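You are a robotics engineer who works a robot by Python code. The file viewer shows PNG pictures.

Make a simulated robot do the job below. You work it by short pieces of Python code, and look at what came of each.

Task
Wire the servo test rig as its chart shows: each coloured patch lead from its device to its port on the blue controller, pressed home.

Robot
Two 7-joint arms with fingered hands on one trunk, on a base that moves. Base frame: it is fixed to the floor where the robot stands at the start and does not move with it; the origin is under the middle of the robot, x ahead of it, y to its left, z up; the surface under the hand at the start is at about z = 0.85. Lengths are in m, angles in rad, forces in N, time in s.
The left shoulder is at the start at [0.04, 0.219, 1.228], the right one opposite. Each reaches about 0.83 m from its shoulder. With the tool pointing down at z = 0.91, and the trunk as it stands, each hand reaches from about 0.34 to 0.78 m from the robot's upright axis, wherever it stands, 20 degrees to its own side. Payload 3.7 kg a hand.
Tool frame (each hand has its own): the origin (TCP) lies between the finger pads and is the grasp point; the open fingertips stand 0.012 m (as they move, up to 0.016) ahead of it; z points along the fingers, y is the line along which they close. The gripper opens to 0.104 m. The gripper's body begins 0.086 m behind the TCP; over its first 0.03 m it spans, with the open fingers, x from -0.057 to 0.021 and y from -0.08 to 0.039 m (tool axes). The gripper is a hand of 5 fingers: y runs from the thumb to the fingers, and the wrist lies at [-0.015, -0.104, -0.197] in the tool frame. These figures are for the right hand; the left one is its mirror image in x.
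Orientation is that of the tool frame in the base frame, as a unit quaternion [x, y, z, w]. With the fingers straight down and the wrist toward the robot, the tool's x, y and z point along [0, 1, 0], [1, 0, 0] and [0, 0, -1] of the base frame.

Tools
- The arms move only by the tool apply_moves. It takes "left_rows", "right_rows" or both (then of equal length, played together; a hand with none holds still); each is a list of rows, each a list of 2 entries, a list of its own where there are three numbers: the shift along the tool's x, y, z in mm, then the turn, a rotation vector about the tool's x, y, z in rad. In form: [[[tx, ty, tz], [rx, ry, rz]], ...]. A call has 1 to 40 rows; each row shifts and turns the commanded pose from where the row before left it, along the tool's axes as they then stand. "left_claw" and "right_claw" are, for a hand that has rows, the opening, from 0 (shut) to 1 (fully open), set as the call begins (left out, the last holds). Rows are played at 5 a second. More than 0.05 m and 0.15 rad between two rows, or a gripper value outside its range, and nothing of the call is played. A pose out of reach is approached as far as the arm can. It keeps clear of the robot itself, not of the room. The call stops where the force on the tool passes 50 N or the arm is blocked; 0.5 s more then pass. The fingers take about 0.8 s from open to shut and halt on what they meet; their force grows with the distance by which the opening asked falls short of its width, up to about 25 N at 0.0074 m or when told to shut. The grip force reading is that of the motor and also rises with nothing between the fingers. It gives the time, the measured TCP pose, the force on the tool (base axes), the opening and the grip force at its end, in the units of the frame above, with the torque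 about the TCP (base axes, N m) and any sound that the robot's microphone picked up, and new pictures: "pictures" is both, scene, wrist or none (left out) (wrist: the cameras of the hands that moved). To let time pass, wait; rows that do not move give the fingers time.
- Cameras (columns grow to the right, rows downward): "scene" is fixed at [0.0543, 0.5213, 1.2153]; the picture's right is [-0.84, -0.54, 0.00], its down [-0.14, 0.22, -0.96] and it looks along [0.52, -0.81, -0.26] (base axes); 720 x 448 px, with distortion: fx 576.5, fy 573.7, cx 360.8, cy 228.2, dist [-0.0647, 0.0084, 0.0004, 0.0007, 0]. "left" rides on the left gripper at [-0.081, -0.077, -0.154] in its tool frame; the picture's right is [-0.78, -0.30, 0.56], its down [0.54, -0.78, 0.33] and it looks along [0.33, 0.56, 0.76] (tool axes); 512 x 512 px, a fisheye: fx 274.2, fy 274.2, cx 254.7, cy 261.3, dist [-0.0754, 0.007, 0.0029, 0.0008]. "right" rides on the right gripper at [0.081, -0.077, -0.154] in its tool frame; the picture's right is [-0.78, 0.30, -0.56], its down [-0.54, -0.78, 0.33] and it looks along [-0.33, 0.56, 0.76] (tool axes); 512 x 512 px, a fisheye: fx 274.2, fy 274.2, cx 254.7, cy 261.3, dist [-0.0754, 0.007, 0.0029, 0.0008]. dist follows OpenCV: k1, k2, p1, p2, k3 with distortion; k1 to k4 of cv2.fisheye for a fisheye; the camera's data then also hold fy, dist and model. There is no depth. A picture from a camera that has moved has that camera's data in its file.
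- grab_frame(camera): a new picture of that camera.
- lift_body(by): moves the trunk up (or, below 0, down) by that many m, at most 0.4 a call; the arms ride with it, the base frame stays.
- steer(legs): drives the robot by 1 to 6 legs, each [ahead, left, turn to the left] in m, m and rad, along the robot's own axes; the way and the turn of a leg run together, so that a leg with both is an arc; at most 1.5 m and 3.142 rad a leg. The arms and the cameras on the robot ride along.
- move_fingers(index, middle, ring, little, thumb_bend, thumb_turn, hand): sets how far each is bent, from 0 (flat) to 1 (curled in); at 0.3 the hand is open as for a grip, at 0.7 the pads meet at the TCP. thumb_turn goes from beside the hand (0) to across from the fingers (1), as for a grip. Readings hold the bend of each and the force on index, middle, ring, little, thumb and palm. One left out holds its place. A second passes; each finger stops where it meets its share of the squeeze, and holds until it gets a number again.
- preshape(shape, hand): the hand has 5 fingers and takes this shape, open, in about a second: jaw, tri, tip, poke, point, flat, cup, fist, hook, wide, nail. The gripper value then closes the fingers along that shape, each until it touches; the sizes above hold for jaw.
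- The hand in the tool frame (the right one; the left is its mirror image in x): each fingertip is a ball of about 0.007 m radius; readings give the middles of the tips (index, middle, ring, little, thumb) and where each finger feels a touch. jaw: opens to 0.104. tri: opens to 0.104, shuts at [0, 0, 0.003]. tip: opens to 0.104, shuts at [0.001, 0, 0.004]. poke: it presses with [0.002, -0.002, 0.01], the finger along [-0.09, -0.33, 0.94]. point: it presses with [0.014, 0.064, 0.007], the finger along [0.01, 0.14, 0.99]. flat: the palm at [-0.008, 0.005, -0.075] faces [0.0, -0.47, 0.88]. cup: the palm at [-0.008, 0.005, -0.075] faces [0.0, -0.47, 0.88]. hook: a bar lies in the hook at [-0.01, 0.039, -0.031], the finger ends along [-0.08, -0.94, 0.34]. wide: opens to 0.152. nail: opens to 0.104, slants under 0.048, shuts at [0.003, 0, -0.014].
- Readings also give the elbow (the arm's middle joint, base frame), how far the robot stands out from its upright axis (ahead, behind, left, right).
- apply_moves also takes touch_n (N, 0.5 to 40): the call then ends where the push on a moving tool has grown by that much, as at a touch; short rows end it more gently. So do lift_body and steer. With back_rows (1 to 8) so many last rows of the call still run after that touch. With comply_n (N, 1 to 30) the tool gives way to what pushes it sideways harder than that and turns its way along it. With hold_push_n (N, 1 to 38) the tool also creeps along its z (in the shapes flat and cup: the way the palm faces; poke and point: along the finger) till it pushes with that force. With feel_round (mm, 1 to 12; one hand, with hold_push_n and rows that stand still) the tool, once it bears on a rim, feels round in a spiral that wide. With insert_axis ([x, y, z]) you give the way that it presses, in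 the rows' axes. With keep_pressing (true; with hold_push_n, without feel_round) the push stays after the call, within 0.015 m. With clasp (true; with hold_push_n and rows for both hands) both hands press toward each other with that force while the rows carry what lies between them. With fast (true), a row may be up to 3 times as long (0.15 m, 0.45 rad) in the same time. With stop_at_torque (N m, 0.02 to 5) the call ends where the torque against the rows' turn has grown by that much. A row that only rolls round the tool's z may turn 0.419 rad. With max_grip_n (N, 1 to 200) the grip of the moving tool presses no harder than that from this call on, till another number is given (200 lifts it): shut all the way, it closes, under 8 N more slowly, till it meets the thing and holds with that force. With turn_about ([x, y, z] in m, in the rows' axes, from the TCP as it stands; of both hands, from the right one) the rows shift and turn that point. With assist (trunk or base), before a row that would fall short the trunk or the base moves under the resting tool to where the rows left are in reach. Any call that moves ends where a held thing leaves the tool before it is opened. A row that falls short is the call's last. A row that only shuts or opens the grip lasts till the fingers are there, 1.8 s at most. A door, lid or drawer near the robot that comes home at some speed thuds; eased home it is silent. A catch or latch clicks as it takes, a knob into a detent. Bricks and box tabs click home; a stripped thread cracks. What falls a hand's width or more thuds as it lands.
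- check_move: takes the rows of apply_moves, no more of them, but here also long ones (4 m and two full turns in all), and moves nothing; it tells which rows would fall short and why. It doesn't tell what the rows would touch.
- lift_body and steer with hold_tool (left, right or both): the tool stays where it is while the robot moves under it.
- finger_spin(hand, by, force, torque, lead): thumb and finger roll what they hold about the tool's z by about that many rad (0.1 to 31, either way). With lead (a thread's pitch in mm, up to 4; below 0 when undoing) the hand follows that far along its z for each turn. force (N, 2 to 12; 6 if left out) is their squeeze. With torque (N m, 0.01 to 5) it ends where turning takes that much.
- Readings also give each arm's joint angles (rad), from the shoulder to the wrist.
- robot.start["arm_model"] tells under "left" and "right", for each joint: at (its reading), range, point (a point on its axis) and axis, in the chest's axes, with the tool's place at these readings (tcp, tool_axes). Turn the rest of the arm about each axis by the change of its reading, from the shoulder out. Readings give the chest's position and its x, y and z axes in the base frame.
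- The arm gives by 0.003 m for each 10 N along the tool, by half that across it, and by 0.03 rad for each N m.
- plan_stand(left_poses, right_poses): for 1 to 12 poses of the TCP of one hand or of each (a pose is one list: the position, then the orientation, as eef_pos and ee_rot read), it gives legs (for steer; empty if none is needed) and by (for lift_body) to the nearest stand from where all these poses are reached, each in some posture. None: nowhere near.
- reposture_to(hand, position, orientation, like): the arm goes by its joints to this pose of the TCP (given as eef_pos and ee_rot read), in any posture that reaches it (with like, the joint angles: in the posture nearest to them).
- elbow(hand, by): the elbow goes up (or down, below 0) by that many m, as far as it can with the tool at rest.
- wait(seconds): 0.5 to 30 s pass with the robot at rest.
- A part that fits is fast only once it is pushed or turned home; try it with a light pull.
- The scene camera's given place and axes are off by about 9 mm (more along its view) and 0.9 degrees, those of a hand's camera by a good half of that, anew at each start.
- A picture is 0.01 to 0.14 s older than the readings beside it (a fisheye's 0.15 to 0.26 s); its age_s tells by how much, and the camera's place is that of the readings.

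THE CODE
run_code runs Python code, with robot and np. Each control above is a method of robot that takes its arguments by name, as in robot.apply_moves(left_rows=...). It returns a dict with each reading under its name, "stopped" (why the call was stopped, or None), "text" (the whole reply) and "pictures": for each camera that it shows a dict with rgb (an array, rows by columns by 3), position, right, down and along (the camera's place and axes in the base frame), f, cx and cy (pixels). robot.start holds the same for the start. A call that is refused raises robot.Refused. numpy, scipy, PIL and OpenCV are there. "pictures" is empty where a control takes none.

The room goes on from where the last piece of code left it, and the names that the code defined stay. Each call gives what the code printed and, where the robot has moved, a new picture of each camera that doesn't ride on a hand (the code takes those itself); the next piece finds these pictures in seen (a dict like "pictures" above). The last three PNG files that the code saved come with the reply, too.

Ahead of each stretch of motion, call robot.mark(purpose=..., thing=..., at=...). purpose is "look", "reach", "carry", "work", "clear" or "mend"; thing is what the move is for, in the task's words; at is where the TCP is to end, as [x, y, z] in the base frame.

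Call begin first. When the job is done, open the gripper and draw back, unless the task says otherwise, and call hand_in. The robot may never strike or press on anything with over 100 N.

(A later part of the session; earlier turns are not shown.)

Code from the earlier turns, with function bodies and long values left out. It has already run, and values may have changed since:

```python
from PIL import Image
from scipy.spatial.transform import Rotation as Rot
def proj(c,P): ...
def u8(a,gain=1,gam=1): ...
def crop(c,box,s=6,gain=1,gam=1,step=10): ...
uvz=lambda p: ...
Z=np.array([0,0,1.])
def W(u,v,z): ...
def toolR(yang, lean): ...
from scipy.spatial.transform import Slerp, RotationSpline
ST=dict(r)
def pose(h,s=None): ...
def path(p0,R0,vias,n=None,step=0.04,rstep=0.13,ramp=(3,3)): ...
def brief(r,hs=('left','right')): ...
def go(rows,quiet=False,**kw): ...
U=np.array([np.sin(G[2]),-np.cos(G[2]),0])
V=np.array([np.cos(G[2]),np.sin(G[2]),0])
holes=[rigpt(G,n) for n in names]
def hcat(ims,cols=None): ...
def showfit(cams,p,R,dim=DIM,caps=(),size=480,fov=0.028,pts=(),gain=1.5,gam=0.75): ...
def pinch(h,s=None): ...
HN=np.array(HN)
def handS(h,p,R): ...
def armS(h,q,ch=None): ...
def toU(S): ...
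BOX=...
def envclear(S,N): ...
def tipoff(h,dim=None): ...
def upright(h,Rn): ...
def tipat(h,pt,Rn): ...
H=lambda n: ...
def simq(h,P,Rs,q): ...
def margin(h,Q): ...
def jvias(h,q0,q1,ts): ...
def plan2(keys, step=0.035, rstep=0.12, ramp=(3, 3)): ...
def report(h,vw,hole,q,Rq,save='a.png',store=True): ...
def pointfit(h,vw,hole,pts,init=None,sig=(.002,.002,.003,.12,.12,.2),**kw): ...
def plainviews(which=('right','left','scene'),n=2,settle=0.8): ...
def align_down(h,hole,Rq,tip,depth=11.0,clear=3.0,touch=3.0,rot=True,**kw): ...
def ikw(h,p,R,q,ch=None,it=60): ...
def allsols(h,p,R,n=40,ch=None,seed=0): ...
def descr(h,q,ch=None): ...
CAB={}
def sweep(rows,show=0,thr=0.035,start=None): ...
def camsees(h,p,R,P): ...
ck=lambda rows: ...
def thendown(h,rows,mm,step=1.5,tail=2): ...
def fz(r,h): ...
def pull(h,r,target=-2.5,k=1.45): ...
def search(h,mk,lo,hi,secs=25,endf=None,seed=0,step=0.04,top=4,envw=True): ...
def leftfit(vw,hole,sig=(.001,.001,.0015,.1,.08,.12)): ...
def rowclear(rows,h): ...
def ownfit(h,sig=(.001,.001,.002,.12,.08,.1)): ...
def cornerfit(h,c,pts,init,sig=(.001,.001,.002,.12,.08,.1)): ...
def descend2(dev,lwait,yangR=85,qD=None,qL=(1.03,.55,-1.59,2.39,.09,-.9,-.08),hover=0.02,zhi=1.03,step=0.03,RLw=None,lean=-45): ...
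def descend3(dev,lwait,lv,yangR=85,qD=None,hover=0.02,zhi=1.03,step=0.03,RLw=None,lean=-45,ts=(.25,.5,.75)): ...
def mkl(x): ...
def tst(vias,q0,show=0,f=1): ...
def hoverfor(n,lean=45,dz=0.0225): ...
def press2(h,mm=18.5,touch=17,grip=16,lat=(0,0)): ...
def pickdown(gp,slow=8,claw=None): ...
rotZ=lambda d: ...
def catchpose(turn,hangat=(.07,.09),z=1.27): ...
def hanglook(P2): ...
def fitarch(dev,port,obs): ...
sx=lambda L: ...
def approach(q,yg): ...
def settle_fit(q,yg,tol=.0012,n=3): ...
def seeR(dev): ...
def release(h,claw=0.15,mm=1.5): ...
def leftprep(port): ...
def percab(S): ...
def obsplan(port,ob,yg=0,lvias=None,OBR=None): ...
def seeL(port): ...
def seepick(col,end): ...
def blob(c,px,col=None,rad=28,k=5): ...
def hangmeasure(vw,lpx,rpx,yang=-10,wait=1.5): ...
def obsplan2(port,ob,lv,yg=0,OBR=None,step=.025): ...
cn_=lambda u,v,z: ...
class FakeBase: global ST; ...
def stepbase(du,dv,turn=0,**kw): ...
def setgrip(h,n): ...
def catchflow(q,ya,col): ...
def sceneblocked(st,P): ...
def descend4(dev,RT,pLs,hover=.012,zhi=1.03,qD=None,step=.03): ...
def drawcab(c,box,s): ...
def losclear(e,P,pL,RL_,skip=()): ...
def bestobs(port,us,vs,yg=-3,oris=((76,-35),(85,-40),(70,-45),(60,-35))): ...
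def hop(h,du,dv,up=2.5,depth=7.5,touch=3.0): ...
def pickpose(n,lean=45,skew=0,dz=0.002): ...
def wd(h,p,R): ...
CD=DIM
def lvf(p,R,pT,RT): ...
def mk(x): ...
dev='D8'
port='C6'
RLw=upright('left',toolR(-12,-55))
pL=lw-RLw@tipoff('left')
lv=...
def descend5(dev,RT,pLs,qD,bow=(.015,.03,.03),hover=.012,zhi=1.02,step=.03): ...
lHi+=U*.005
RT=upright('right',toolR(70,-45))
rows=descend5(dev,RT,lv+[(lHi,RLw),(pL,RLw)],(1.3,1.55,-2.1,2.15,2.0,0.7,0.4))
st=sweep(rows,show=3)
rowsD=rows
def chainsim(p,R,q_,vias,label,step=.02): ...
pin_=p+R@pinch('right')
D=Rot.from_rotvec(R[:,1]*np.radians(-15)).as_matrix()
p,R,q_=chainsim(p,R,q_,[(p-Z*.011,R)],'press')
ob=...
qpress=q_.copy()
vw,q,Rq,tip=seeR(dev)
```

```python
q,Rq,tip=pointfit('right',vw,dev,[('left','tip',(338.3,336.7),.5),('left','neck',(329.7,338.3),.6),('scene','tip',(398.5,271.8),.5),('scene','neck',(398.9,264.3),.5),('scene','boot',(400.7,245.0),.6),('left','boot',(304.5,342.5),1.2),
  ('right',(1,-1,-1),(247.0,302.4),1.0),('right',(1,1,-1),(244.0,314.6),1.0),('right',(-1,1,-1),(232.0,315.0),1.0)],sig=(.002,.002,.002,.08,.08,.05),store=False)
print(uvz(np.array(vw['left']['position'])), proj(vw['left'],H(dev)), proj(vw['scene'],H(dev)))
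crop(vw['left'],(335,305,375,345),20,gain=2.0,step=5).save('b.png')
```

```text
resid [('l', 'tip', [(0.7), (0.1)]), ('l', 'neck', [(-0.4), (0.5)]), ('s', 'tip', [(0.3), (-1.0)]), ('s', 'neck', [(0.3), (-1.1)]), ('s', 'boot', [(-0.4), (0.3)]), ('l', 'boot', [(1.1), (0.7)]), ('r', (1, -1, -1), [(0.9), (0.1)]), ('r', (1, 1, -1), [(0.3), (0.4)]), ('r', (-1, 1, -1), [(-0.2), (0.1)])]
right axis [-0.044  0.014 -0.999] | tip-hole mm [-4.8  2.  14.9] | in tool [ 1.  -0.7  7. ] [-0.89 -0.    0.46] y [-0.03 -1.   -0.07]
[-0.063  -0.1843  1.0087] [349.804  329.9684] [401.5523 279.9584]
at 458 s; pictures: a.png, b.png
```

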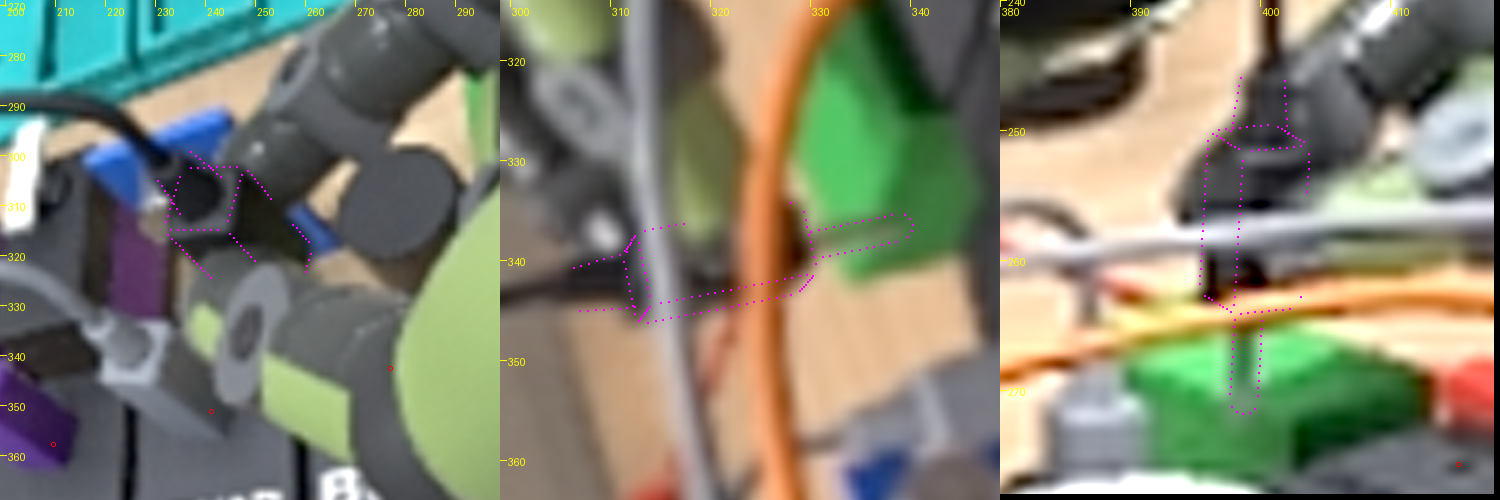

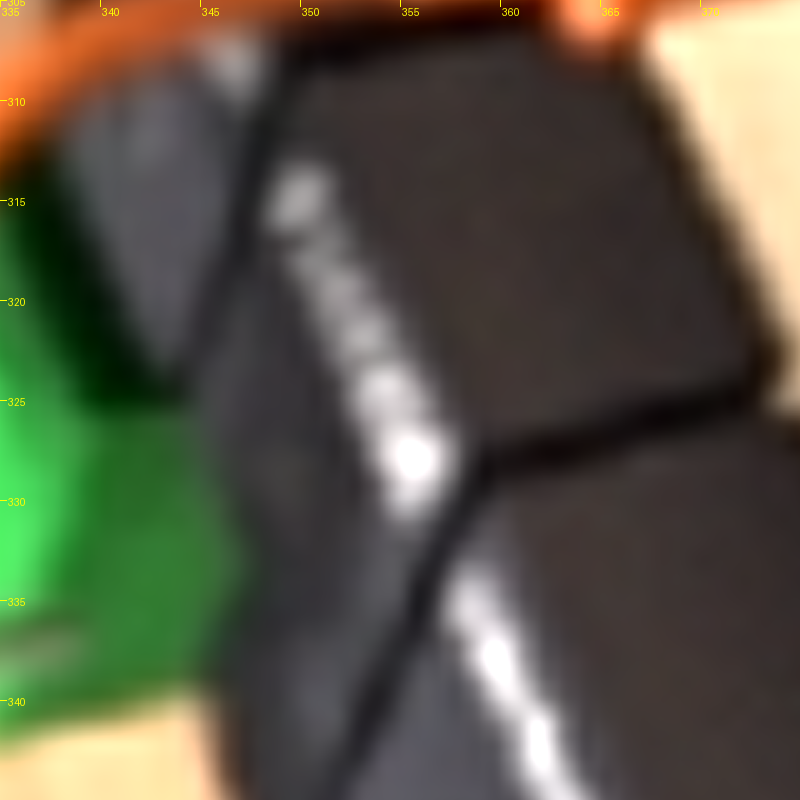

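```python
report('right',vw,dev,q,Rq,save=None,store=True)
robot.mark(purpose='work',thing='black plug into BUZZ',at=[float(x) for x in H(dev)-Z*.015-RT@tipoff('right')])
r=align_down('right',dev,Rq,tip,depth=7.5,rot=True)
vw,q,Rq,tip=seeR(dev)
```

```text
right axis [-0.044  0.014 -0.999] | tip-hole mm [-4.8  2.  14.9] | in tool [ 1.  -0.7  7. ] [-0.89 -0.    0.46] y [-0.03 -1.   -0.07]
t 461.1 stopped: stopped in row 11 (right hand): the force on the tool changed by as much as was asked; the commanded pose now lies on the row's line, as far along as the tool got
  > left_touch: [[-0.0011, 0.0056, 0.0038], -, -, -, [0.0004, -0.0057, 0.0034]]
  > right_touch: [[0.0042, 0.0053, 0.004], -, -, -, [0.0019, -0.0057, 0.0032]]
  > right joints allow a turn about the tool's z of: [0.349, -5.411]
  > stopped in row 11 (right hand): the force on the tool changed by as much as was asked; the commanded pose now lies on the row's line, as far along as the tool got
  right uvz [0.1072 0.1059 0.9016] F [-0.6  0.   0.2] T [0.04 0.01 0.01] open 0.0045 grip 14.8 ff [15.1, 0.0, 0.1, 0.1, 14.9, 0.0] 
     q [0.833, 1.546, -1.805, 2.143, 2.051, 0.658, 0.457] elbow [ 0.421 -0.152  1.191] tips [0.0035, 0.0088, 0.0049] [0.0022, -0.0112, 0.0015]
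tip now (by arm) mm [ 3.9 -0.4 -4.7]
  cam [-1.3 -0.9  1.7  1.1  0.3  0.7] C6(0.96 1.8,2.8 r0.2) D4(0.99 0.6,1.9 r0.1) D5(0.97 0.7,2.1 r0.1) D6(0.96 0.8,2.2 r0.3) D7(0.96 1.7,2.3 r0.2)
  cam [ 1.  -0.3  0.1  1.7  1.1 -0.8] C6(0.98 -1.3,0.9 r0.1) C7(0.99 -1.3,0.7 r0.1) C8(0.99 -1.1,0.7 r0.1) C9(0.98 -1.2,0.8 r0.1) D4(0.98 -1.1,1.1 r0.2) D5(0.94 -1.2,0.8 r0.1) D6(0.78 -1.1,0.9 r0.1) D7(0.97 -1.2,0.8 r0.1) D8(0.80 -0.9,1.3 r0.6)
right axis [ 0.001  0.004 -1.   ] | tip-hole mm [ 2.4  0.8 -6.5] | in tool [ 1.  -0.7  7. ] [-0.89 -0.    0.46] y [-0.03 -1.   -0.07]
at 461 s; pictures: scene, a.png, b.png
```

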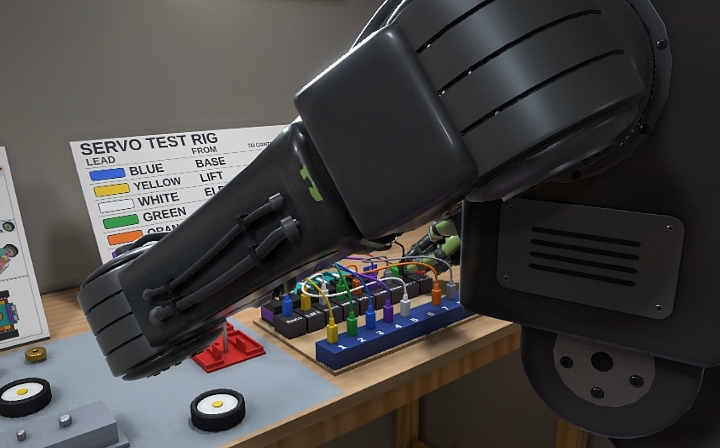

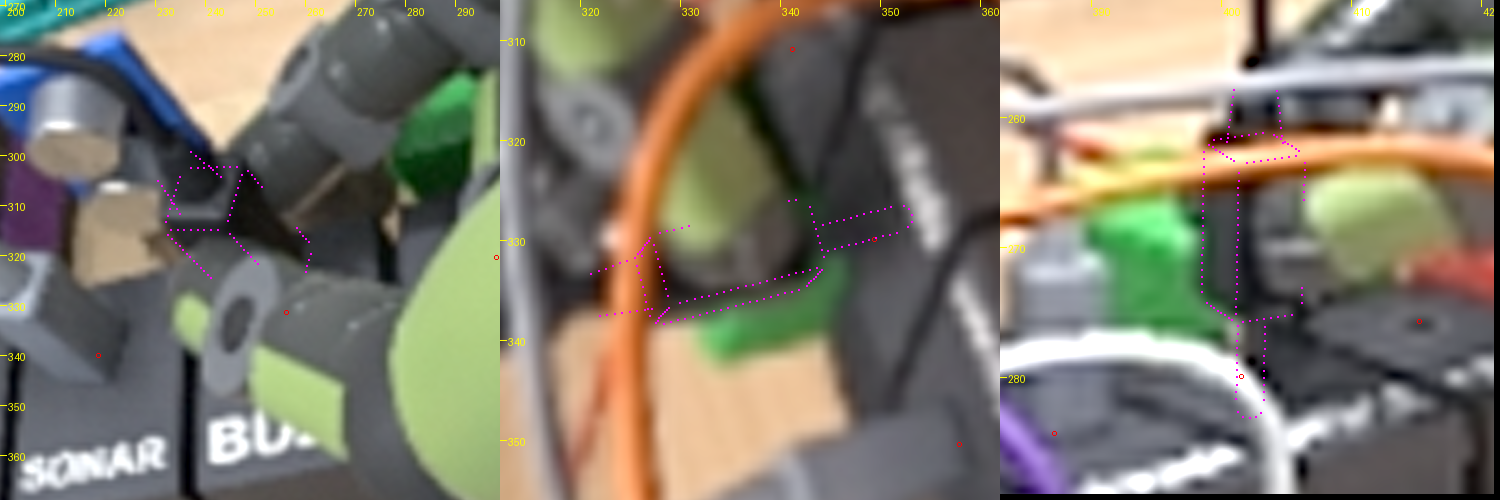

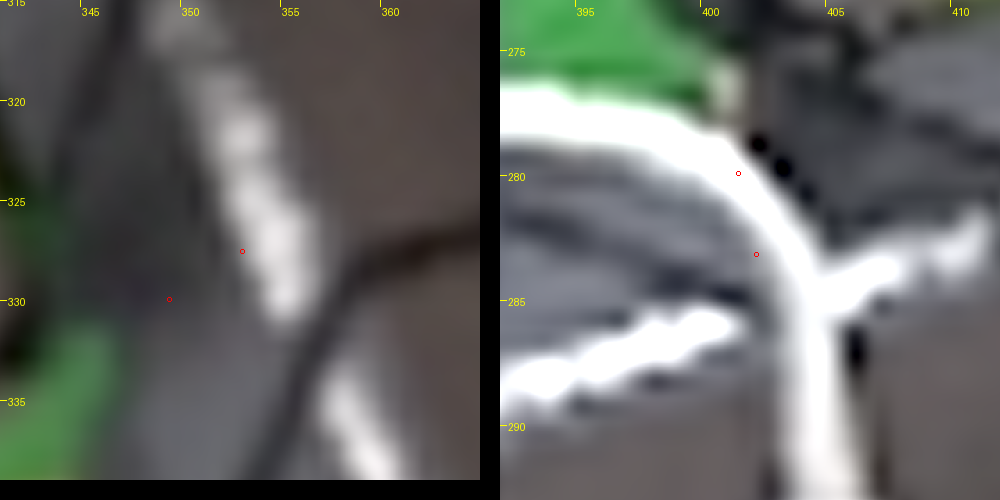

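```python
p,R=pose('right'); print('lean',np.degrees(np.arccos(-R[2,2])))
for dg in(0,5,8,11,14):
    pin_=p+R@pinch('right'); D=Rot.from_rotvec(R[:,1]*np.radians(-dg)).as_matrix(); S=handS('right',pin_+D@(p-pin_)-Z*.011,D@R); P=toU(S)
    b=np.array(BOX['dev']).reshape(3,2); d=np.linalg.norm(np.maximum(0,np.maximum(b[:,0]-P,P-b[:,1])),axis=1)-S[:,3]
    print(dg,{n:round(float(d[HN==n].min()),4) for n in('index','thumb','middle','ring','little')},envclear(S,HN)[:3])
```

```text
lean 62.37258951291476
0 {'index': 0.0022, 'thumb': 0.002, 'middle': 0.0103, 'ring': 0.0042, 'little': 0.0137} [(0.002, 'dev', 'thumb'), (0.005, 'bat', 'index'), (0.019, 'table', 'little')]
5 {'index': 0.0022, 'thumb': 0.0022, 'middle': 0.0136, 'ring': 0.0075, 'little': 0.015} [(0.002, 'dev', 'thumb'), (0.005, 'bat', 'index'), (0.025, 'table', 'little')]
8 {'index': 0.0023, 'thumb': 0.0022, 'middle': 0.0156, 'ring': 0.0096, 'little': 0.0162} [(0.002, 'dev', 'thumb'), (0.005, 'bat', 'index'), (0.029, 'table', 'little')]
11 {'index': 0.0023, 'thumb': 0.0023, 'middle': 0.0175, 'ring': 0.0119, 'little': 0.0177} [(0.002, 'dev', 'index'), (0.005, 'bat', 'index'), (0.03, 'sonar', 'index')]
14 {'index': 0.0024, 'thumb': 0.0024, 'middle': 0.0194, 'ring': 0.0142, 'little': 0.0195} [(0.002, 'dev', 'index'), (0.006, 'bat', 'index'), (0.03, 'sonar', 'index')]
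at 461 s; pictures: none, as the robot has not moved
```

```python
r=press2('right',16,17,20,(-1.5,0))
if 'snap' in r['text']: r=pull('right',r,k=1.45)
vw=plainviews()
hcat([crop(vw['left'],(320,308,375,358),14,gain=1.8,step=5),crop(vw['right'],(205,275,285,355),9,gain=1.5,step=10)]).save('c.png')
```

```text
t 464.0 stopped: None
  > left_mean force: [-0.24, 0.63, 0.25]
  > left_touch: [[-0.0011, 0.0054, 0.0034], -, -, -, [0.0005, -0.0062, 0.0031]]
  > right_mean force: [-0.31, -1.23, 10.83]
  > right_touch: [[0.0024, 0.0049, 0.0042], -, -, -, [0.0031, -0.0057, 0.0033]]
  > right joints allow a turn about the tool's z of: [0.524, -5.411]
  > heard: snap
  right uvz [0.1034 0.1053 0.8918] F [ 1.2  0.2 11.9] T [0.06 0.04 0.01] open 0.0022 grip 20.3 ff [20.7, 0.0, 0.1, 0.0, 20.7, 0.0] 
     q [0.813, 1.513, -1.812, 2.114, 2.03, 0.686, 0.471] elbow [ 0.417 -0.142  1.186] tips [0.0017, 0.0076, 0.0048] [0.0032, -0.0105, 0.0024]
went [-3.1 -0.  -9.7]
  from 10.8 N up 9.2: force [-0.52, 1.26, -4.94] rose 4.7 []
at 466 s; pictures: scene, c.png
```

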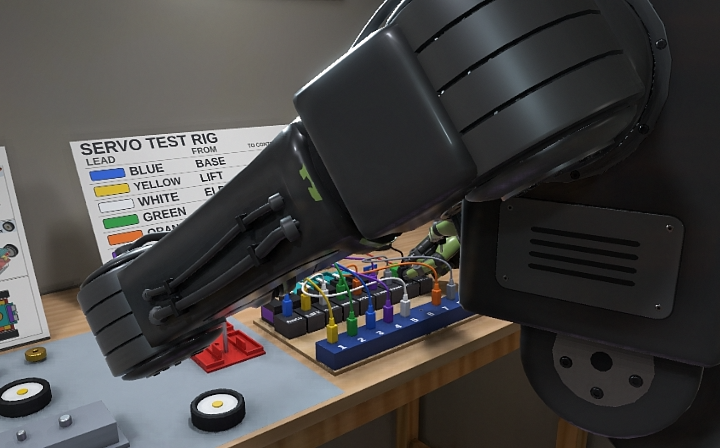

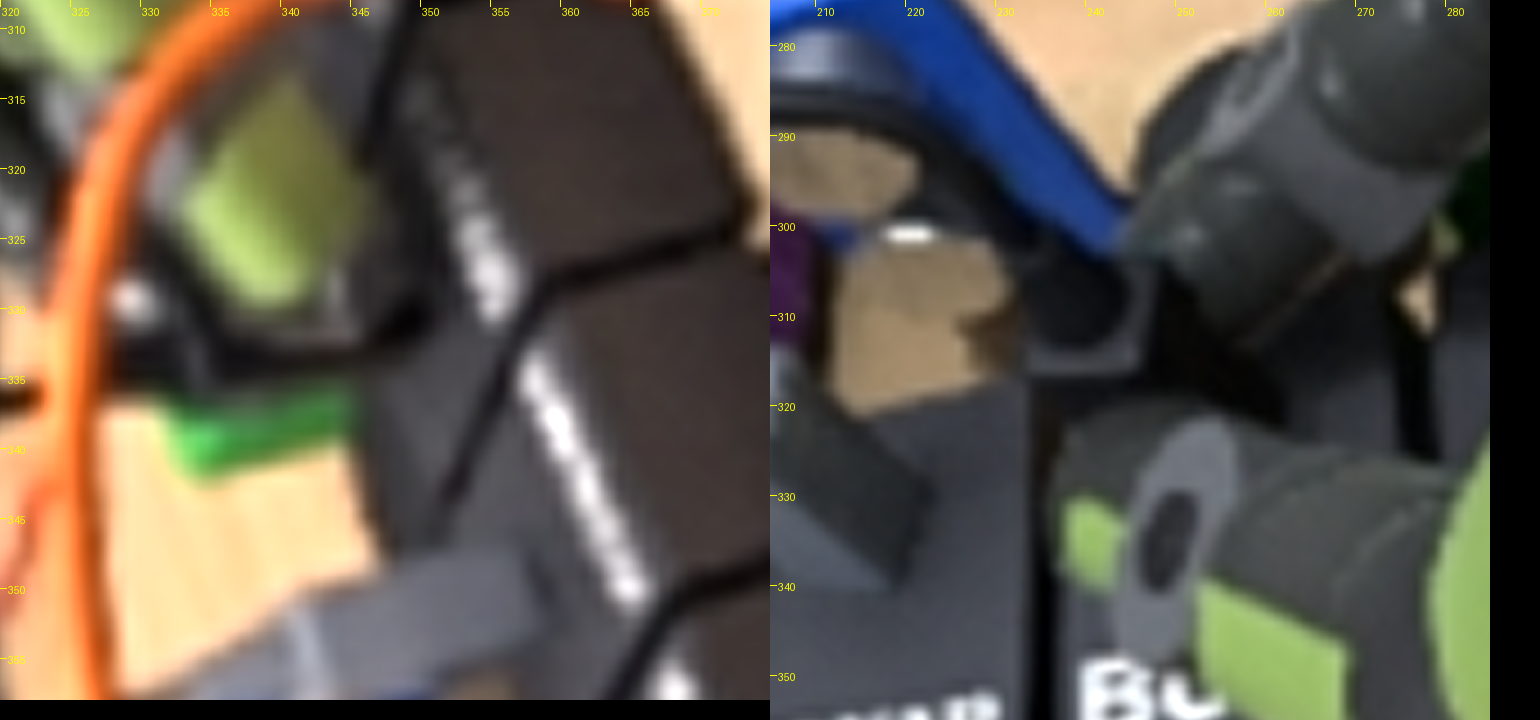

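```python
robot.mark(purpose='clear',thing='black plug at BUZZ',at=[float(x) for x in W(.16,.18,.95)])
r=release('right',0.15,2.5); brief(r,['right'])
leftprep(port)
ob=bestobs(port,np.arange(.12,.24,.01),np.arange(0.12,.22,.01),yg=-3,oris=((85,-40),(92,-40),(100,-40),(110,-35),(100,-30),(90,-30)))
for o in sorted([o for o in ob if o[0]>5 and o[5]<240],key=lambda o:o[6])[:16]: print([float(x) if not isinstance(x,tuple) else x for x in o])
for k in('orange','grey','white'): print(k,np.round(toU(CAB[k])[-22::2],3).tolist())
```

```text
t 466.8 stopped: None
  > left_touch: [[-0.0014, 0.0055, 0.0033], -, -, -, [0.0006, -0.0068, 0.0041]]
  > right joints allow a turn about the tool's z of: [0.349, -5.411]
  right uvz [0.1035 0.1065 0.8936] F [-0.5 -0.5  0.9] T [ 0.   -0.01  0.01] open 0.0162 grip 0.0 ff [0.0, 0.0, 0.0, 0.0, 0.0, 0.1] 
     q [0.817, 1.524, -1.801, 2.128, 2.056, 0.668, 0.45] elbow [ 0.418 -0.148  1.187] tips [0.0008, 0.0161, 0.0041] [0.001, -0.0162, 0.0023]
  cam [ 0.8 -0.4  0.   1.9  1.4 -0.8] C3(0.93 -1.1,1.2 r0.1) C4(0.94 -1.1,1.1 r0.1) C5(0.96 -1.1,1.1 r0.1) C6(0.98 -1.2,1.1 r0.1) C7(0.99 -1.2,0.9 r0.1) C8(0.99 -1.0,0.9 r0.1) C9(0.98 -0.9,1.1 r0.2) D4(0.98 -1.0,1.2 r0.3) D5(0.95 -1.1,0.9 r0.1) D6(0.83 -1.0,1.1 r0.2) D7(0.96 -1.1,0.8 r0.1)
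left plug: change [-0.7 -0.2 -0.9] [-7.8  5.2  1.1] score -185 | axis [ 0.148  0.066 -0.987] | tip-hole mm [ 12.2 -26.3  91.4] | in tool [-2.  -0.9  3.5] [-0.77  0.01  0.64]
[5.2, 0.14, 0.19, 0.95, (110, -35), 239.0, 0.31]
[5.6, 0.16, 0.19, 0.95, (110, -35), 238.0, 0.32]
[5.4, 0.15, 0.19, 0.95, (110, -35), 238.0, 0.32]
[5.8, 0.17, 0.19, 0.95, (110, -35), 238.0, 0.33]
[5.6, 0.18, 0.18, 0.95, (110, -35), 232.0, 0.33]
[5.5, 0.19, 0.17, 0.95, (100, -40), 234.0, 0.33]
[5.4, 0.19, 0.17, 0.95, (110, -35), 226.0, 0.33]
[5.3, 0.17, 0.18, 0.95, (110, -35), 232.0, 0.33]
[5.1, 0.18, 0.17, 0.95, (110, -35), 226.0, 0.33]
[5.1, 0.18, 0.17, 0.95, (100, -40), 235.0, 0.33]
[6.4, 0.19, 0.19, 0.95, (110, -35), 238.0, 0.34]
[6.2, 0.2, 0.18, 0.95, (110, -35), 233.0, 0.34]
[6.1, 0.18, 0.19, 0.95, (110, -35), 238.0, 0.34]
[5.9, 0.21, 0.16, 0.95, (100, -40), 230.0, 0.34]
[5.9, 0.19, 0.18, 0.95, (110, -35), 233.0, 0.34]
[5.8, 0.21, 0.16, 0.95, (110, -35), 221.0, 0.34]
orange [[-0.03, 0.035, 0.951], [-0.018, 0.029, 0.953], [-0.005, 0.024, 0.954], [0.008, 0.02, 0.955], [0.02, 0.016, 0.955], [0.033, 0.012, 0.953], [0.045, 0.008, 0.95], [0.055, 0.005, 0.943], [0.062, 0.002, 0.933], [0.065, 0.0, 0.918], [0.064, -0.0, 0.896]]
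grey [[0.004, 0.05, 0.946], [0.015, 0.044, 0.948], [0.028, 0.039, 0.95], [0.04, 0.034, 0.951], [0.052, 0.029, 0.95], [0.064, 0.023, 0.949], [0.075, 0.016, 0.945], [0.084, 0.01, 0.939], [0.092, 0.004, 0.93], [0.096, 0.001, 0.917], [0.096, -0.0, 0.896]]
white [[-0.094, 0.035, 0.951], [-0.082, 0.029, 0.953], [-0.069, 0.024, 0.954], [-0.057, 0.02, 0.955], [-0.044, 0.016, 0.955], [-0.031, 0.012, 0.953], [-0.019, 0.008, 0.95], [-0.009, 0.005, 0.943], [-0.002, 0.002, 0.933], [0.001, 0.0, 0.918], [0.0, 0.0, 0.896]]
at 467 s; pictures: scene, a.png
```

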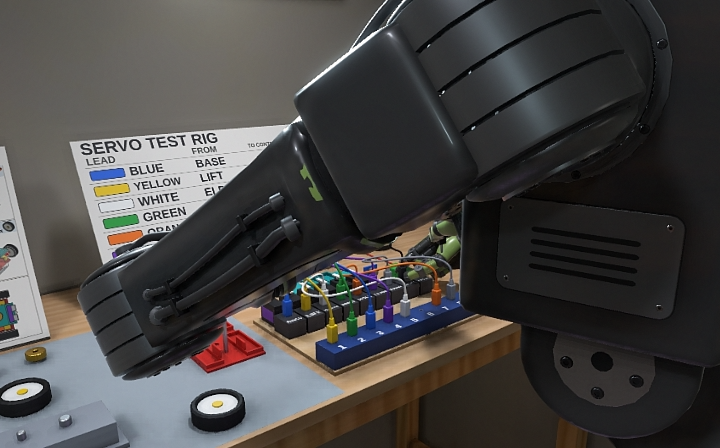

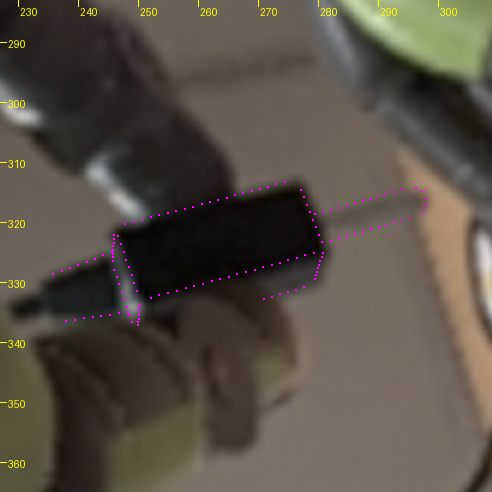

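```python
p,R=pose('right'); q0=np.array(ST['right_joint angles']); ob=W(.16,.19,.952); OBR=toolR(110,-35)
p1=p-R[:,2]*.022+Z*.004; q1,_=ikw('right',p1,R,q0); qo,ok=ikw('right',ob,OBR,(.7,1.5,-1.1,1.65,2.3,-.55,-.2)); print(ok,np.round(qo,2))
vj=jvias('right',q1,qo,(.33,.67)); print([uvz(a) for a,b in vj])
vj=[(a+Z*max(0,zz-a[2]),b) for (a,b),zz in zip(vj,(.935,.95))]
pl_,Rl_=pose('left'); pT,RT=tipat('left',H(port)+Z*.007,toolR(-3,-55)); sl=Slerp([0,1],Rot.from_matrix([Rl_,RT])); a,b=uvz(pl_),uvz(pT); print(a,b)
vl=[(W(a[0]-.001,a[1],a[2]-.008),sl(.1).as_matrix()),(W(b[0]+.003,b[1]-.024,b[2]+.04),sl(.65).as_matrix()),(W(b[0],b[1]-.015,b[2]+.009),RT),(pT,RT)]
rows=plan2(dict(right=[(p1,R)]+vj+[(ob,OBR)],left=vl),step=.022,rstep=.1); st=sweep(rows,show=2); print(ck(rows)); print(rowclear(rows,'left'))
print('right cam sees',camsees('right',ob,OBR,H(port)),camsees('right',ob,OBR,H(port)+Z*.04),'scene',sceneblocked(st,H(port)+Z*.005))
```

```text
True [ 0.77  1.48 -1.06  1.63  2.21 -0.66 -0.15]
[array([0.1261, 0.1423, 0.8935]), array([0.141 , 0.1755, 0.9096])]
[ 0.0401 -0.0294  1.0018] [ 0.0329 -0.0015  0.9167]
   0 True sep 0.183 [ 0.81  1.54 -1.8   2.12  2.03  0.66  0.48] [ 0.99  0.12 -1.57  2.22  0.18 -0.99 -0.18]
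   2 True sep 0.173 [ 0.84  1.63 -1.78  2.15  2.    0.58  0.5 ] [ 0.97  0.11 -1.59  2.2   0.16 -1.02 -0.17]
   4 True sep 0.184 [ 0.91  1.65 -1.65  2.1   2.18  0.27  0.26] [ 0.94  0.09 -1.61  2.16  0.14 -1.07 -0.16]
   6 True sep 0.200 [ 0.16  1.66 -0.77  2.02  2.83  0.05 -0.43] [ 0.92  0.07 -1.63  2.12  0.12 -1.11 -0.15]
   8 True sep 0.222 [-0.47  1.77 -0.1   1.86  2.81 -0.17 -0.42] [ 0.9   0.06 -1.65  2.06  0.11 -1.11 -0.15]
   10 True sep 0.231 [-0.7   1.79  0.16  1.7   2.79 -0.4  -0.51] [ 0.9   0.06 -1.65  2.02  0.11 -1.07 -0.15]
   12 True sep 0.233 [-0.78  1.81  0.24  1.63  2.81 -0.49 -0.57] [ 0.9   0.06 -1.64  2.01  0.12 -1.05 -0.15]
  rows 13 near: [(0.008, 'r:dev', 'thumb', 0), (0.009, 'l:lead', 'white', 'thumb', 12), (0.009, 'r:bat', 'index', 0), (0.025, 'r:table', 'little', 0), (0.028, 'l:ctrl', 'index', 11), (0.028, 'r:wall', 'arm', 3), (0.031, 'r:lead', 'grey', 'thumb', 0), (0.031, 'r:sonar', 'index', 0), (0.033, 'l:trunk', 6)]
  end right [-0.78  1.81  0.24  1.63  2.81 -0.49 -0.57] elbow [ 0.4  -0.1   1.26] min margin 0.03
  end left [ 0.9   0.06 -1.64  2.01  0.12 -1.05 -0.15] elbow [-0.37 -0.14  1.02] min margin 0.30
  sep [0.18 0.18 0.2  0.23 0.23]
every row is in reach
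[(0.049, 'or', 'thu'), (0.047, 'or', 'thu'), (0.04, 'or', 'thu'), (0.033, 'or', 'thu'), (0.028, 'or', 'ind'), (0.023, 'or', 'ind'), (0.02, 'or', 'ind'), (0.019, 'or', 'ind'), (0.018, 'or', 'ind'), (0.014, 'wh', 'thu'), (0.012, 'wh', 'thu'), (0.01, 'wh', 'thu'), (0.009, 'wh', 'thu')]
right cam sees [ 56. 385.] [ 34. 376.] scene [0.004, 0.286]
at 467 s; pictures: scene
```

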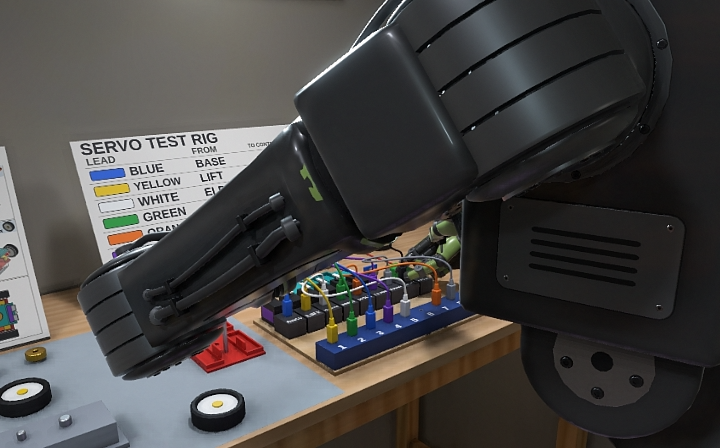

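```python
best=[]
for up in(.02,.035,.05):
  for zo in(.952,.97):
    for q5 in(1.9,2.2):
      ob=W(.16,.195,zo); p0=p-R[:,2]*.015+Z*.003; p1=p-R[:,2]*.032+Z*up; q1,_=ikw('right',p1,R,q0)
      qs=[k for k in [ikw('right',ob,OBR,(.8,1.3+d,-.9+d*-1,1.65,q5,-.7,-.1))[0] for d in(0,.15)]]
      for qo in qs:
        vj=jvias('right',q1,qo,(.25,.5,.75)); vr=[(p0,R),(p1,R)]+vj+[(ob,OBR)]
        P,Rs=path(p,R,vr,step=.022); Q,ok=simq('right',P,Rs,q0)
        cl=min(envclear(handS('right',a,b),HN)[0][0] for a,b in zip(P[3:],Rs[3:]))
        best.append((round(float(np.abs(np.diff(Q,axis=0)).max()),2),round(float(margin('right',Q).min()),2),cl,up,zo,np.round(qo,2),np.round(Q[-1],2),len(P),vr))
best.sort(key=lambda a:a[0])
for b_ in best[:8]: print(b_[:-1])
```

```text
(0.15, 0.25, 0.036, 0.05, 0.952, array([ 0.64,  1.45, -0.9 ,  1.61,  2.17, -0.69, -0.13]), array([ 0.82,  1.63, -1.42,  1.99,  2.11, -0.  ,  0.22]), 14)
(0.15, 0.25, 0.034, 0.05, 0.952, array([ 0.76,  1.46, -1.03,  1.61,  2.2 , -0.68, -0.15]), array([ 0.85,  1.63, -1.46,  1.98,  2.1 , -0.01,  0.23]), 14)
(0.15, 0.25, 0.036, 0.05, 0.952, array([ 0.69,  1.45, -0.95,  1.61,  2.18, -0.68, -0.14]), array([ 0.83,  1.63, -1.43,  1.98,  2.11, -0.01,  0.22]), 14)
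(0.16, 0.3, 0.026, 0.035, 0.952, array([ 0.64,  1.45, -0.9 ,  1.61,  2.17, -0.69, -0.13]), array([ 0.87,  1.6 , -1.49,  1.97,  2.13,  0.01,  0.19]), 13)
(0.16, 0.3, 0.024, 0.035, 0.952, array([ 0.76,  1.46, -1.03,  1.61,  2.2 , -0.68, -0.15]), array([ 0.87,  1.61, -1.49,  1.96,  2.12,  0.01,  0.2 ]), 13)
(0.16, 0.3, 0.025, 0.035, 0.952, array([ 0.69,  1.45, -0.95,  1.61,  2.18, -0.68, -0.14]), array([ 0.87,  1.61, -1.49,  1.96,  2.13,  0.01,  0.19]), 13)
(0.16, 0.3, 0.024, 0.035, 0.952, array([ 0.78,  1.46, -1.05,  1.61,  2.2 , -0.67, -0.15]), array([ 0.87,  1.61, -1.5 ,  1.96,  2.12,  0.01,  0.2 ]), 13)
(0.17, 0.3, 0.033, 0.035, 0.97, array([ 0.68,  1.47, -0.89,  1.63,  2.16, -0.72, -0.09]), array([ 0.86,  1.61, -1.45,  1.97,  2.02, -0.02,  0.3 ]), 13)
at 467 s; pictures: none, as the robot has not moved
```

```python
vr=best[3][-1]; ob=vr[-1][0]; print([uvz(a) for a,b in vr])
vl=[(W(a[0]-.0005,a[1],a[2]-.003),sl(.03).as_matrix()),(W(a[0]-.001,a[1],a[2]-.012),sl(.15).as_matrix()),(W(b[0]+.004,b[1]-.026,b[2]+.05),sl(.5).as_matrix()),(W(b[0]+.001,b[1]-.021,b[2]+.024),sl(.85).as_matrix()),(W(b[0],b[1]-.012,b[2]+.007),RT),(pT,RT)]
rows=plan2(dict(right=vr,left=vl),step=.022,rstep=.1); st=sweep(rows,show=1); print(robot.check_move(**rows)['text'][:400]); print(rowclear(rows,'left'))
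```

```text
[array([0.116 , 0.1019, 0.9036]), array([0.1301, 0.0967, 0.9436]), array([0.1293, 0.1294, 0.9242]), array([0.1353, 0.1595, 0.9203]), array([0.1459, 0.1826, 0.9306]), array([0.16 , 0.195, 0.952])]
   0 True sep 0.183 [ 0.81  1.54 -1.8   2.12  2.03  0.66  0.48] [ 0.99  0.12 -1.57  2.22  0.18 -0.99 -0.18]
   1 True sep 0.180 [ 0.82  1.57 -1.8   2.14  2.01  0.65  0.5 ] [ 0.98  0.12 -1.57  2.21  0.18 -0.99 -0.18]
   2 True sep 0.173 [ 0.83  1.62 -1.79  2.17  2.    0.62  0.52] [ 0.98  0.12 -1.58  2.21  0.18 -0.99 -0.18]
   3 True sep 0.165 [ 0.84  1.69 -1.77  2.21  2.01  0.58  0.53] [ 0.97  0.12 -1.58  2.21  0.17 -1.   -0.18]
   4 True sep 0.166 [ 0.86  1.71 -1.73  2.2   2.02  0.48  0.49] [ 0.96  0.11 -1.59  2.19  0.16 -1.03 -0.17]
   5 True sep 0.175 [ 0.88  1.68 -1.69  2.15  2.03  0.38  0.43] [ 0.95  0.1  -1.6   2.18  0.15 -1.05 -0.17]
   6 True sep 0.185 [ 0.89  1.66 -1.65  2.09  2.05  0.26  0.37] [ 0.94  0.09 -1.61  2.17  0.14 -1.07 -0.16]
   7 True sep 0.193 [ 0.91  1.63 -1.6   2.04  2.1   0.15  0.27] [ 0.93  0.08 -1.62  2.15  0.13 -1.09 -0.16]
   8 True sep 0.202 [ 0.86  1.61 -1.48  1.97  2.18  0.02  0.15] [ 0.92  0.07 -1.63  2.13  0.12 -1.11 -0.15]
   9 True sep 0.212 [ 0.87  1.57 -1.42  1.9   2.1  -0.11  0.17] [ 0.91  0.06 -1.64  2.1   0.12 -1.12 -0.15]
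   10 True sep 0.221 [ 0.91  1.54 -1.39  1.82  2.12 -0.26  0.09] [ 0.9   0.06 -1.64  2.07  0.11 -1.11 -0.15]
   11 True sep 0.228 [ 0.94  1.51 -1.35  1.74  2.18 -0.41 -0.02] [ 0.9   0.06 -1.65  2.05  0.11 -1.09 -0.15]
   12 True sep 0.233 [ 0.96  1.49 -1.32  1.68  2.23 -0.53 -0.11] [ 0.9   0.06 -1.65  2.03  0.11 -1.07 -0.15]
   13 True sep 0.235 [ 0.98  1.48 -1.3   1.63  2.24 -0.61 -0.16] [ 0.9   0.06 -1.65  2.02  0.12 -1.06 -0.15]
   14 True sep 0.237 [ 0.99  1.47 -1.29  1.61  2.25 -0.65 -0.18] [ 0.9   0.06 -1.64  2.01  0.12 -1.05 -0.15]
  rows 15 near: [(0.008, 'r:bat', 'index', 0), (0.008, 'r:dev', 'thumb', 0), (0.009, 'l:lead', 'white', 'thumb', 14), (0.025, 'r:table', 'little', 0), (0.025, 'r:wall', 'arm', 4), (0.028, 'l:ctrl', 'index', 13), (0.031, 'r:lead', 'grey', 'thumb', 0), (0.031, 'r:sonar', 'index', 0), (0.033, 'l:trunk', 8)]
  end right [ 0.99  1.47 -1.29  1.61  2.25 -0.65 -0.18] elbow [ 0.41 -0.12  1.19] min margin 0.30
  end left [ 0.9   0.06 -1.64  2.01  0.12 -1.05 -0.15] elbow [-0.37 -0.14  1.02] min margin 0.30
  sep [0.18 0.17 0.18 0.21 0.23]
every row is in reach
left fingertips at the last pose, as now bent (base frame): [[0.417, -0.177, 0.913], [0.383, -0.151, 0.959], [0.389, -0.151, 0.976], [0.392, -0.152, 0.988], [0.424, -0.157, 0.914]]
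right fingertips at the last pose, as now bent (base frame): [[0.587, -0.341, 0.95], [0.57, -0.381, 0.99], [0.568, -0.4, 0.987], [0.568, -0.413, 0.985], [0.556, -0.344, 0.95]]
[(0.049, 'or', 'thu'), (0.048, 'or', 'thu'), (0.046, 'or', 'thu'), (0.043, 'or', 'thu'), (0.037, 'or', 'thu'), (0.033, 'or', 'thu'), (0.03, 'or', 'thu'), (0.025, 'or', 'ind'), (0.021, 'or', 'ind'), (0.019, 'or', 'ind'), (0.018, 'wh', 'thu'), (0.015, 'wh', 'thu'), (0.012, 'wh', 'thu'), (0.01, 'wh', 'thu'), (0.009, 'wh', 'thu')]
at 467 s; pictures: scene
```

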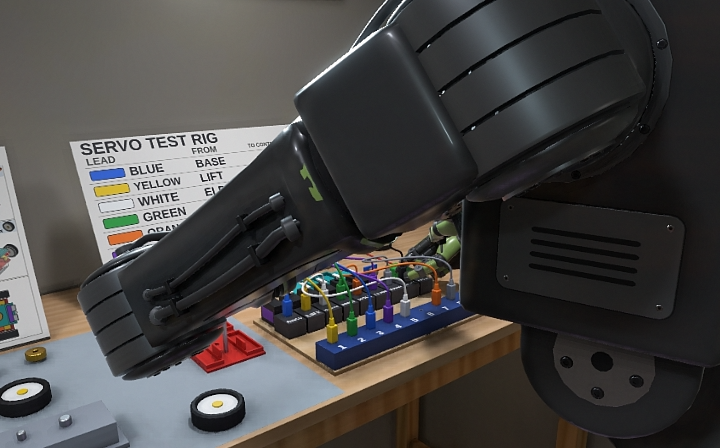

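```python
robot.mark(purpose='carry',thing='black lead to port 6',at=[float(x) for x in tipat('left',H(port)-Z*.015,toolR(-3,-55))[0]])
r=go(rows)
vw,q,Rq,tip=seeL(port)
hcat([Image.fromarray(u8(vw[k]['rgb'])) for k in('right','left')]).save('c.png')
```

```text
t 470.3 stopped: None
  > left_touch: [[-0.0013, 0.0048, 0.0044], -, -, -, [0.0, -0.0063, 0.0031]]
  > left joints allow a turn about the tool's z of: [1.571, -1.571]
  > right joints allow a turn about the tool's z of: [2.967, -1.571]
  right uvz [0.161  0.1955 0.9511] F [-0.7  0.1  0.3] T [0.02 0.01 0.03] open 0.0156 grip 0.0 ff [0.0, 0.0, 0.0, 0.0, 0.0, 0.1] 
     q [0.812, 1.47, -1.089, 1.621, 2.211, -0.663, -0.155] elbow [ 0.411 -0.128  1.186] tips [0.0009, 0.0154, 0.0037] [0.001, -0.0162, 0.0023]
  left uvz [ 0.0342 -0.0019  0.9168] F [0.  0.5 0.3] T [-0.03  0.   -0.01] open 0.0046 grip 5.3 ff [5.7, 0.0, 0.1, 0.1, 5.6, 0.0] 
     q [0.901, 0.063, -1.642, 2.016, 0.12, -1.059, -0.154] elbow [-0.37  -0.137  1.013] tips [-0.0011, 0.0104, 0.0042] [-0.0003, -0.0109, 0.002]
  cam [-0.1  0.1  2.  -0.7  3.4  1.4] C8(0.93 -1.1,1.4 r0.4) D4(0.84 -2.1,0.2 r0.4) D5(0.92 -1.9,0.1 r0.3) D6(0.97 -1.7,0.3 r0.1) D7(0.96 -1.6,0.6 r0.0) D8(0.94 -1.3,0.7 r0.1)
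  cam [ 2.  -0.4 -0.9  1.2  0.  -0.1] C2(0.95 -3.7,0.7 r0.1) C3(0.94 -3.6,0.7 r0.0) C4(0.93 -3.7,0.4 r0.3) C5(0.88 -3.4,0.9 r0.2) C6(0.93 -3.3,0.8 r0.2) C7(0.82 -3.0,0.3 r0.5) C8(0.98 -2.5,1.0 r0.1) C9(0.96 -2.3,1.1 r0.2) D4(0.80 6.4,21.7 r23.1) D5(0.83 -2.0,0.8 r0.5) D8(0.90 -2.0,-0.3 r0.8)
left plug: change [-0.3 -0.3  0.8] [ 3.8 -6.2 -1.1] score -175 | axis [-0.068 -0.113 -0.991] | tip-hole mm [-1.8 -3.8  5.3] | in tool [-2.8 -1.1  3.8] [-0.84 -0.06  0.55]
left axis [-0.068 -0.113 -0.991] | tip-hole mm [-1.8 -3.8  5.3] | in tool [-2.8 -1.1  3.8] [-0.84 -0.06  0.55] y [-0.02  1.    0.08]
at 470 s; pictures: scene, a.png, b.png, c.png
```

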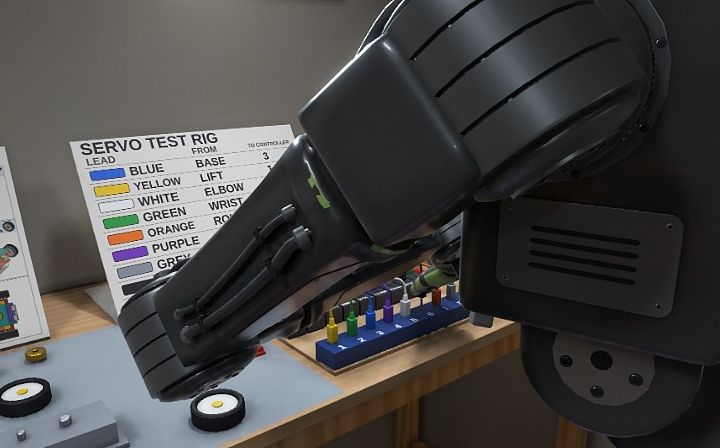

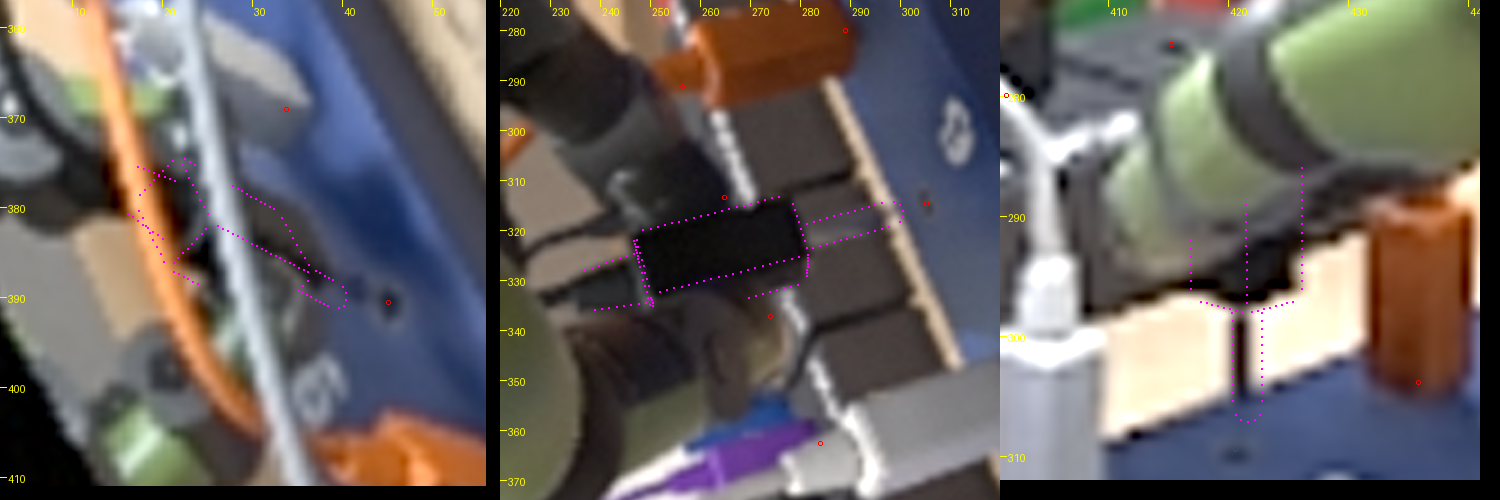

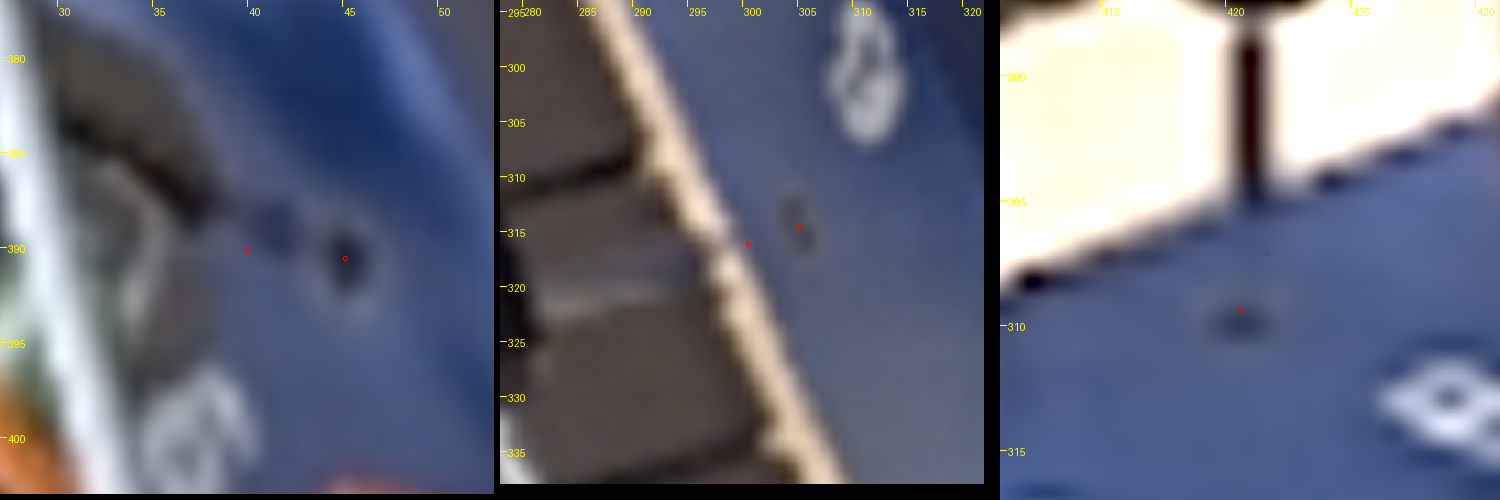

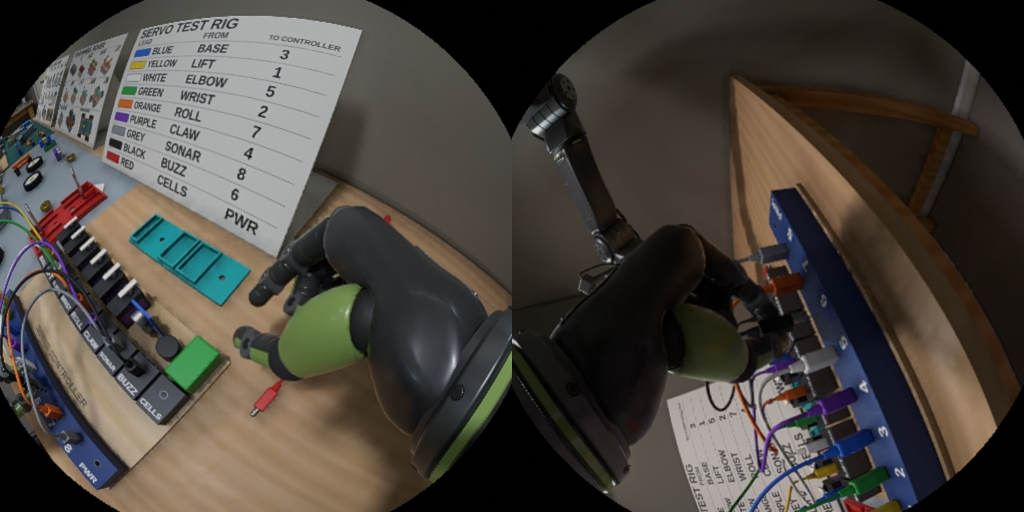

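```python
q,Rq,tip=pointfit('left',vw,port,[('right','tip',(41.3,389.0),.5),('left','tip',(296.8,317.5),.7),('left','neck',(281.0,321.0),.8),('scene','tip',(421.1,305.0),.7),('scene','neck',(421.1,297.0),.5),('left','rear',(248.5,327.8),1.0),('left','boot',(234.5,332.5),1.0)],sig=(.002,.002,.003,.06,.06,.1),store=False)
hcat(showfit(list(vw.values()),q,Rq,CD,size=600,fov=0.032,gain=1.5,pts=holes)).save('a.png')
```

```text
resid [('r', 'tip', [(-0.2), (0.2)]), ('l', 'tip', [(0.4), (-0.3)]), ('l', 'neck', [(-1.6), (0.7)]), ('s', 'tip', [(-0.3), (0.4)]), ('s', 'neck', [(0.1), (-0.3)]), ('l', 'rear', [(0.0), (0.9)]), ('l', 'boot', [(1.2), (-1.1)])]
left axis [-0.058 -0.04  -0.998] | tip-hole mm [-0.5 -0.7  5. ] | in tool [-2.1 -0.2  4.9] [-0.79 -0.05  0.61] y [-0.01  1.    0.07]
at 470 s; pictures: a.png
```

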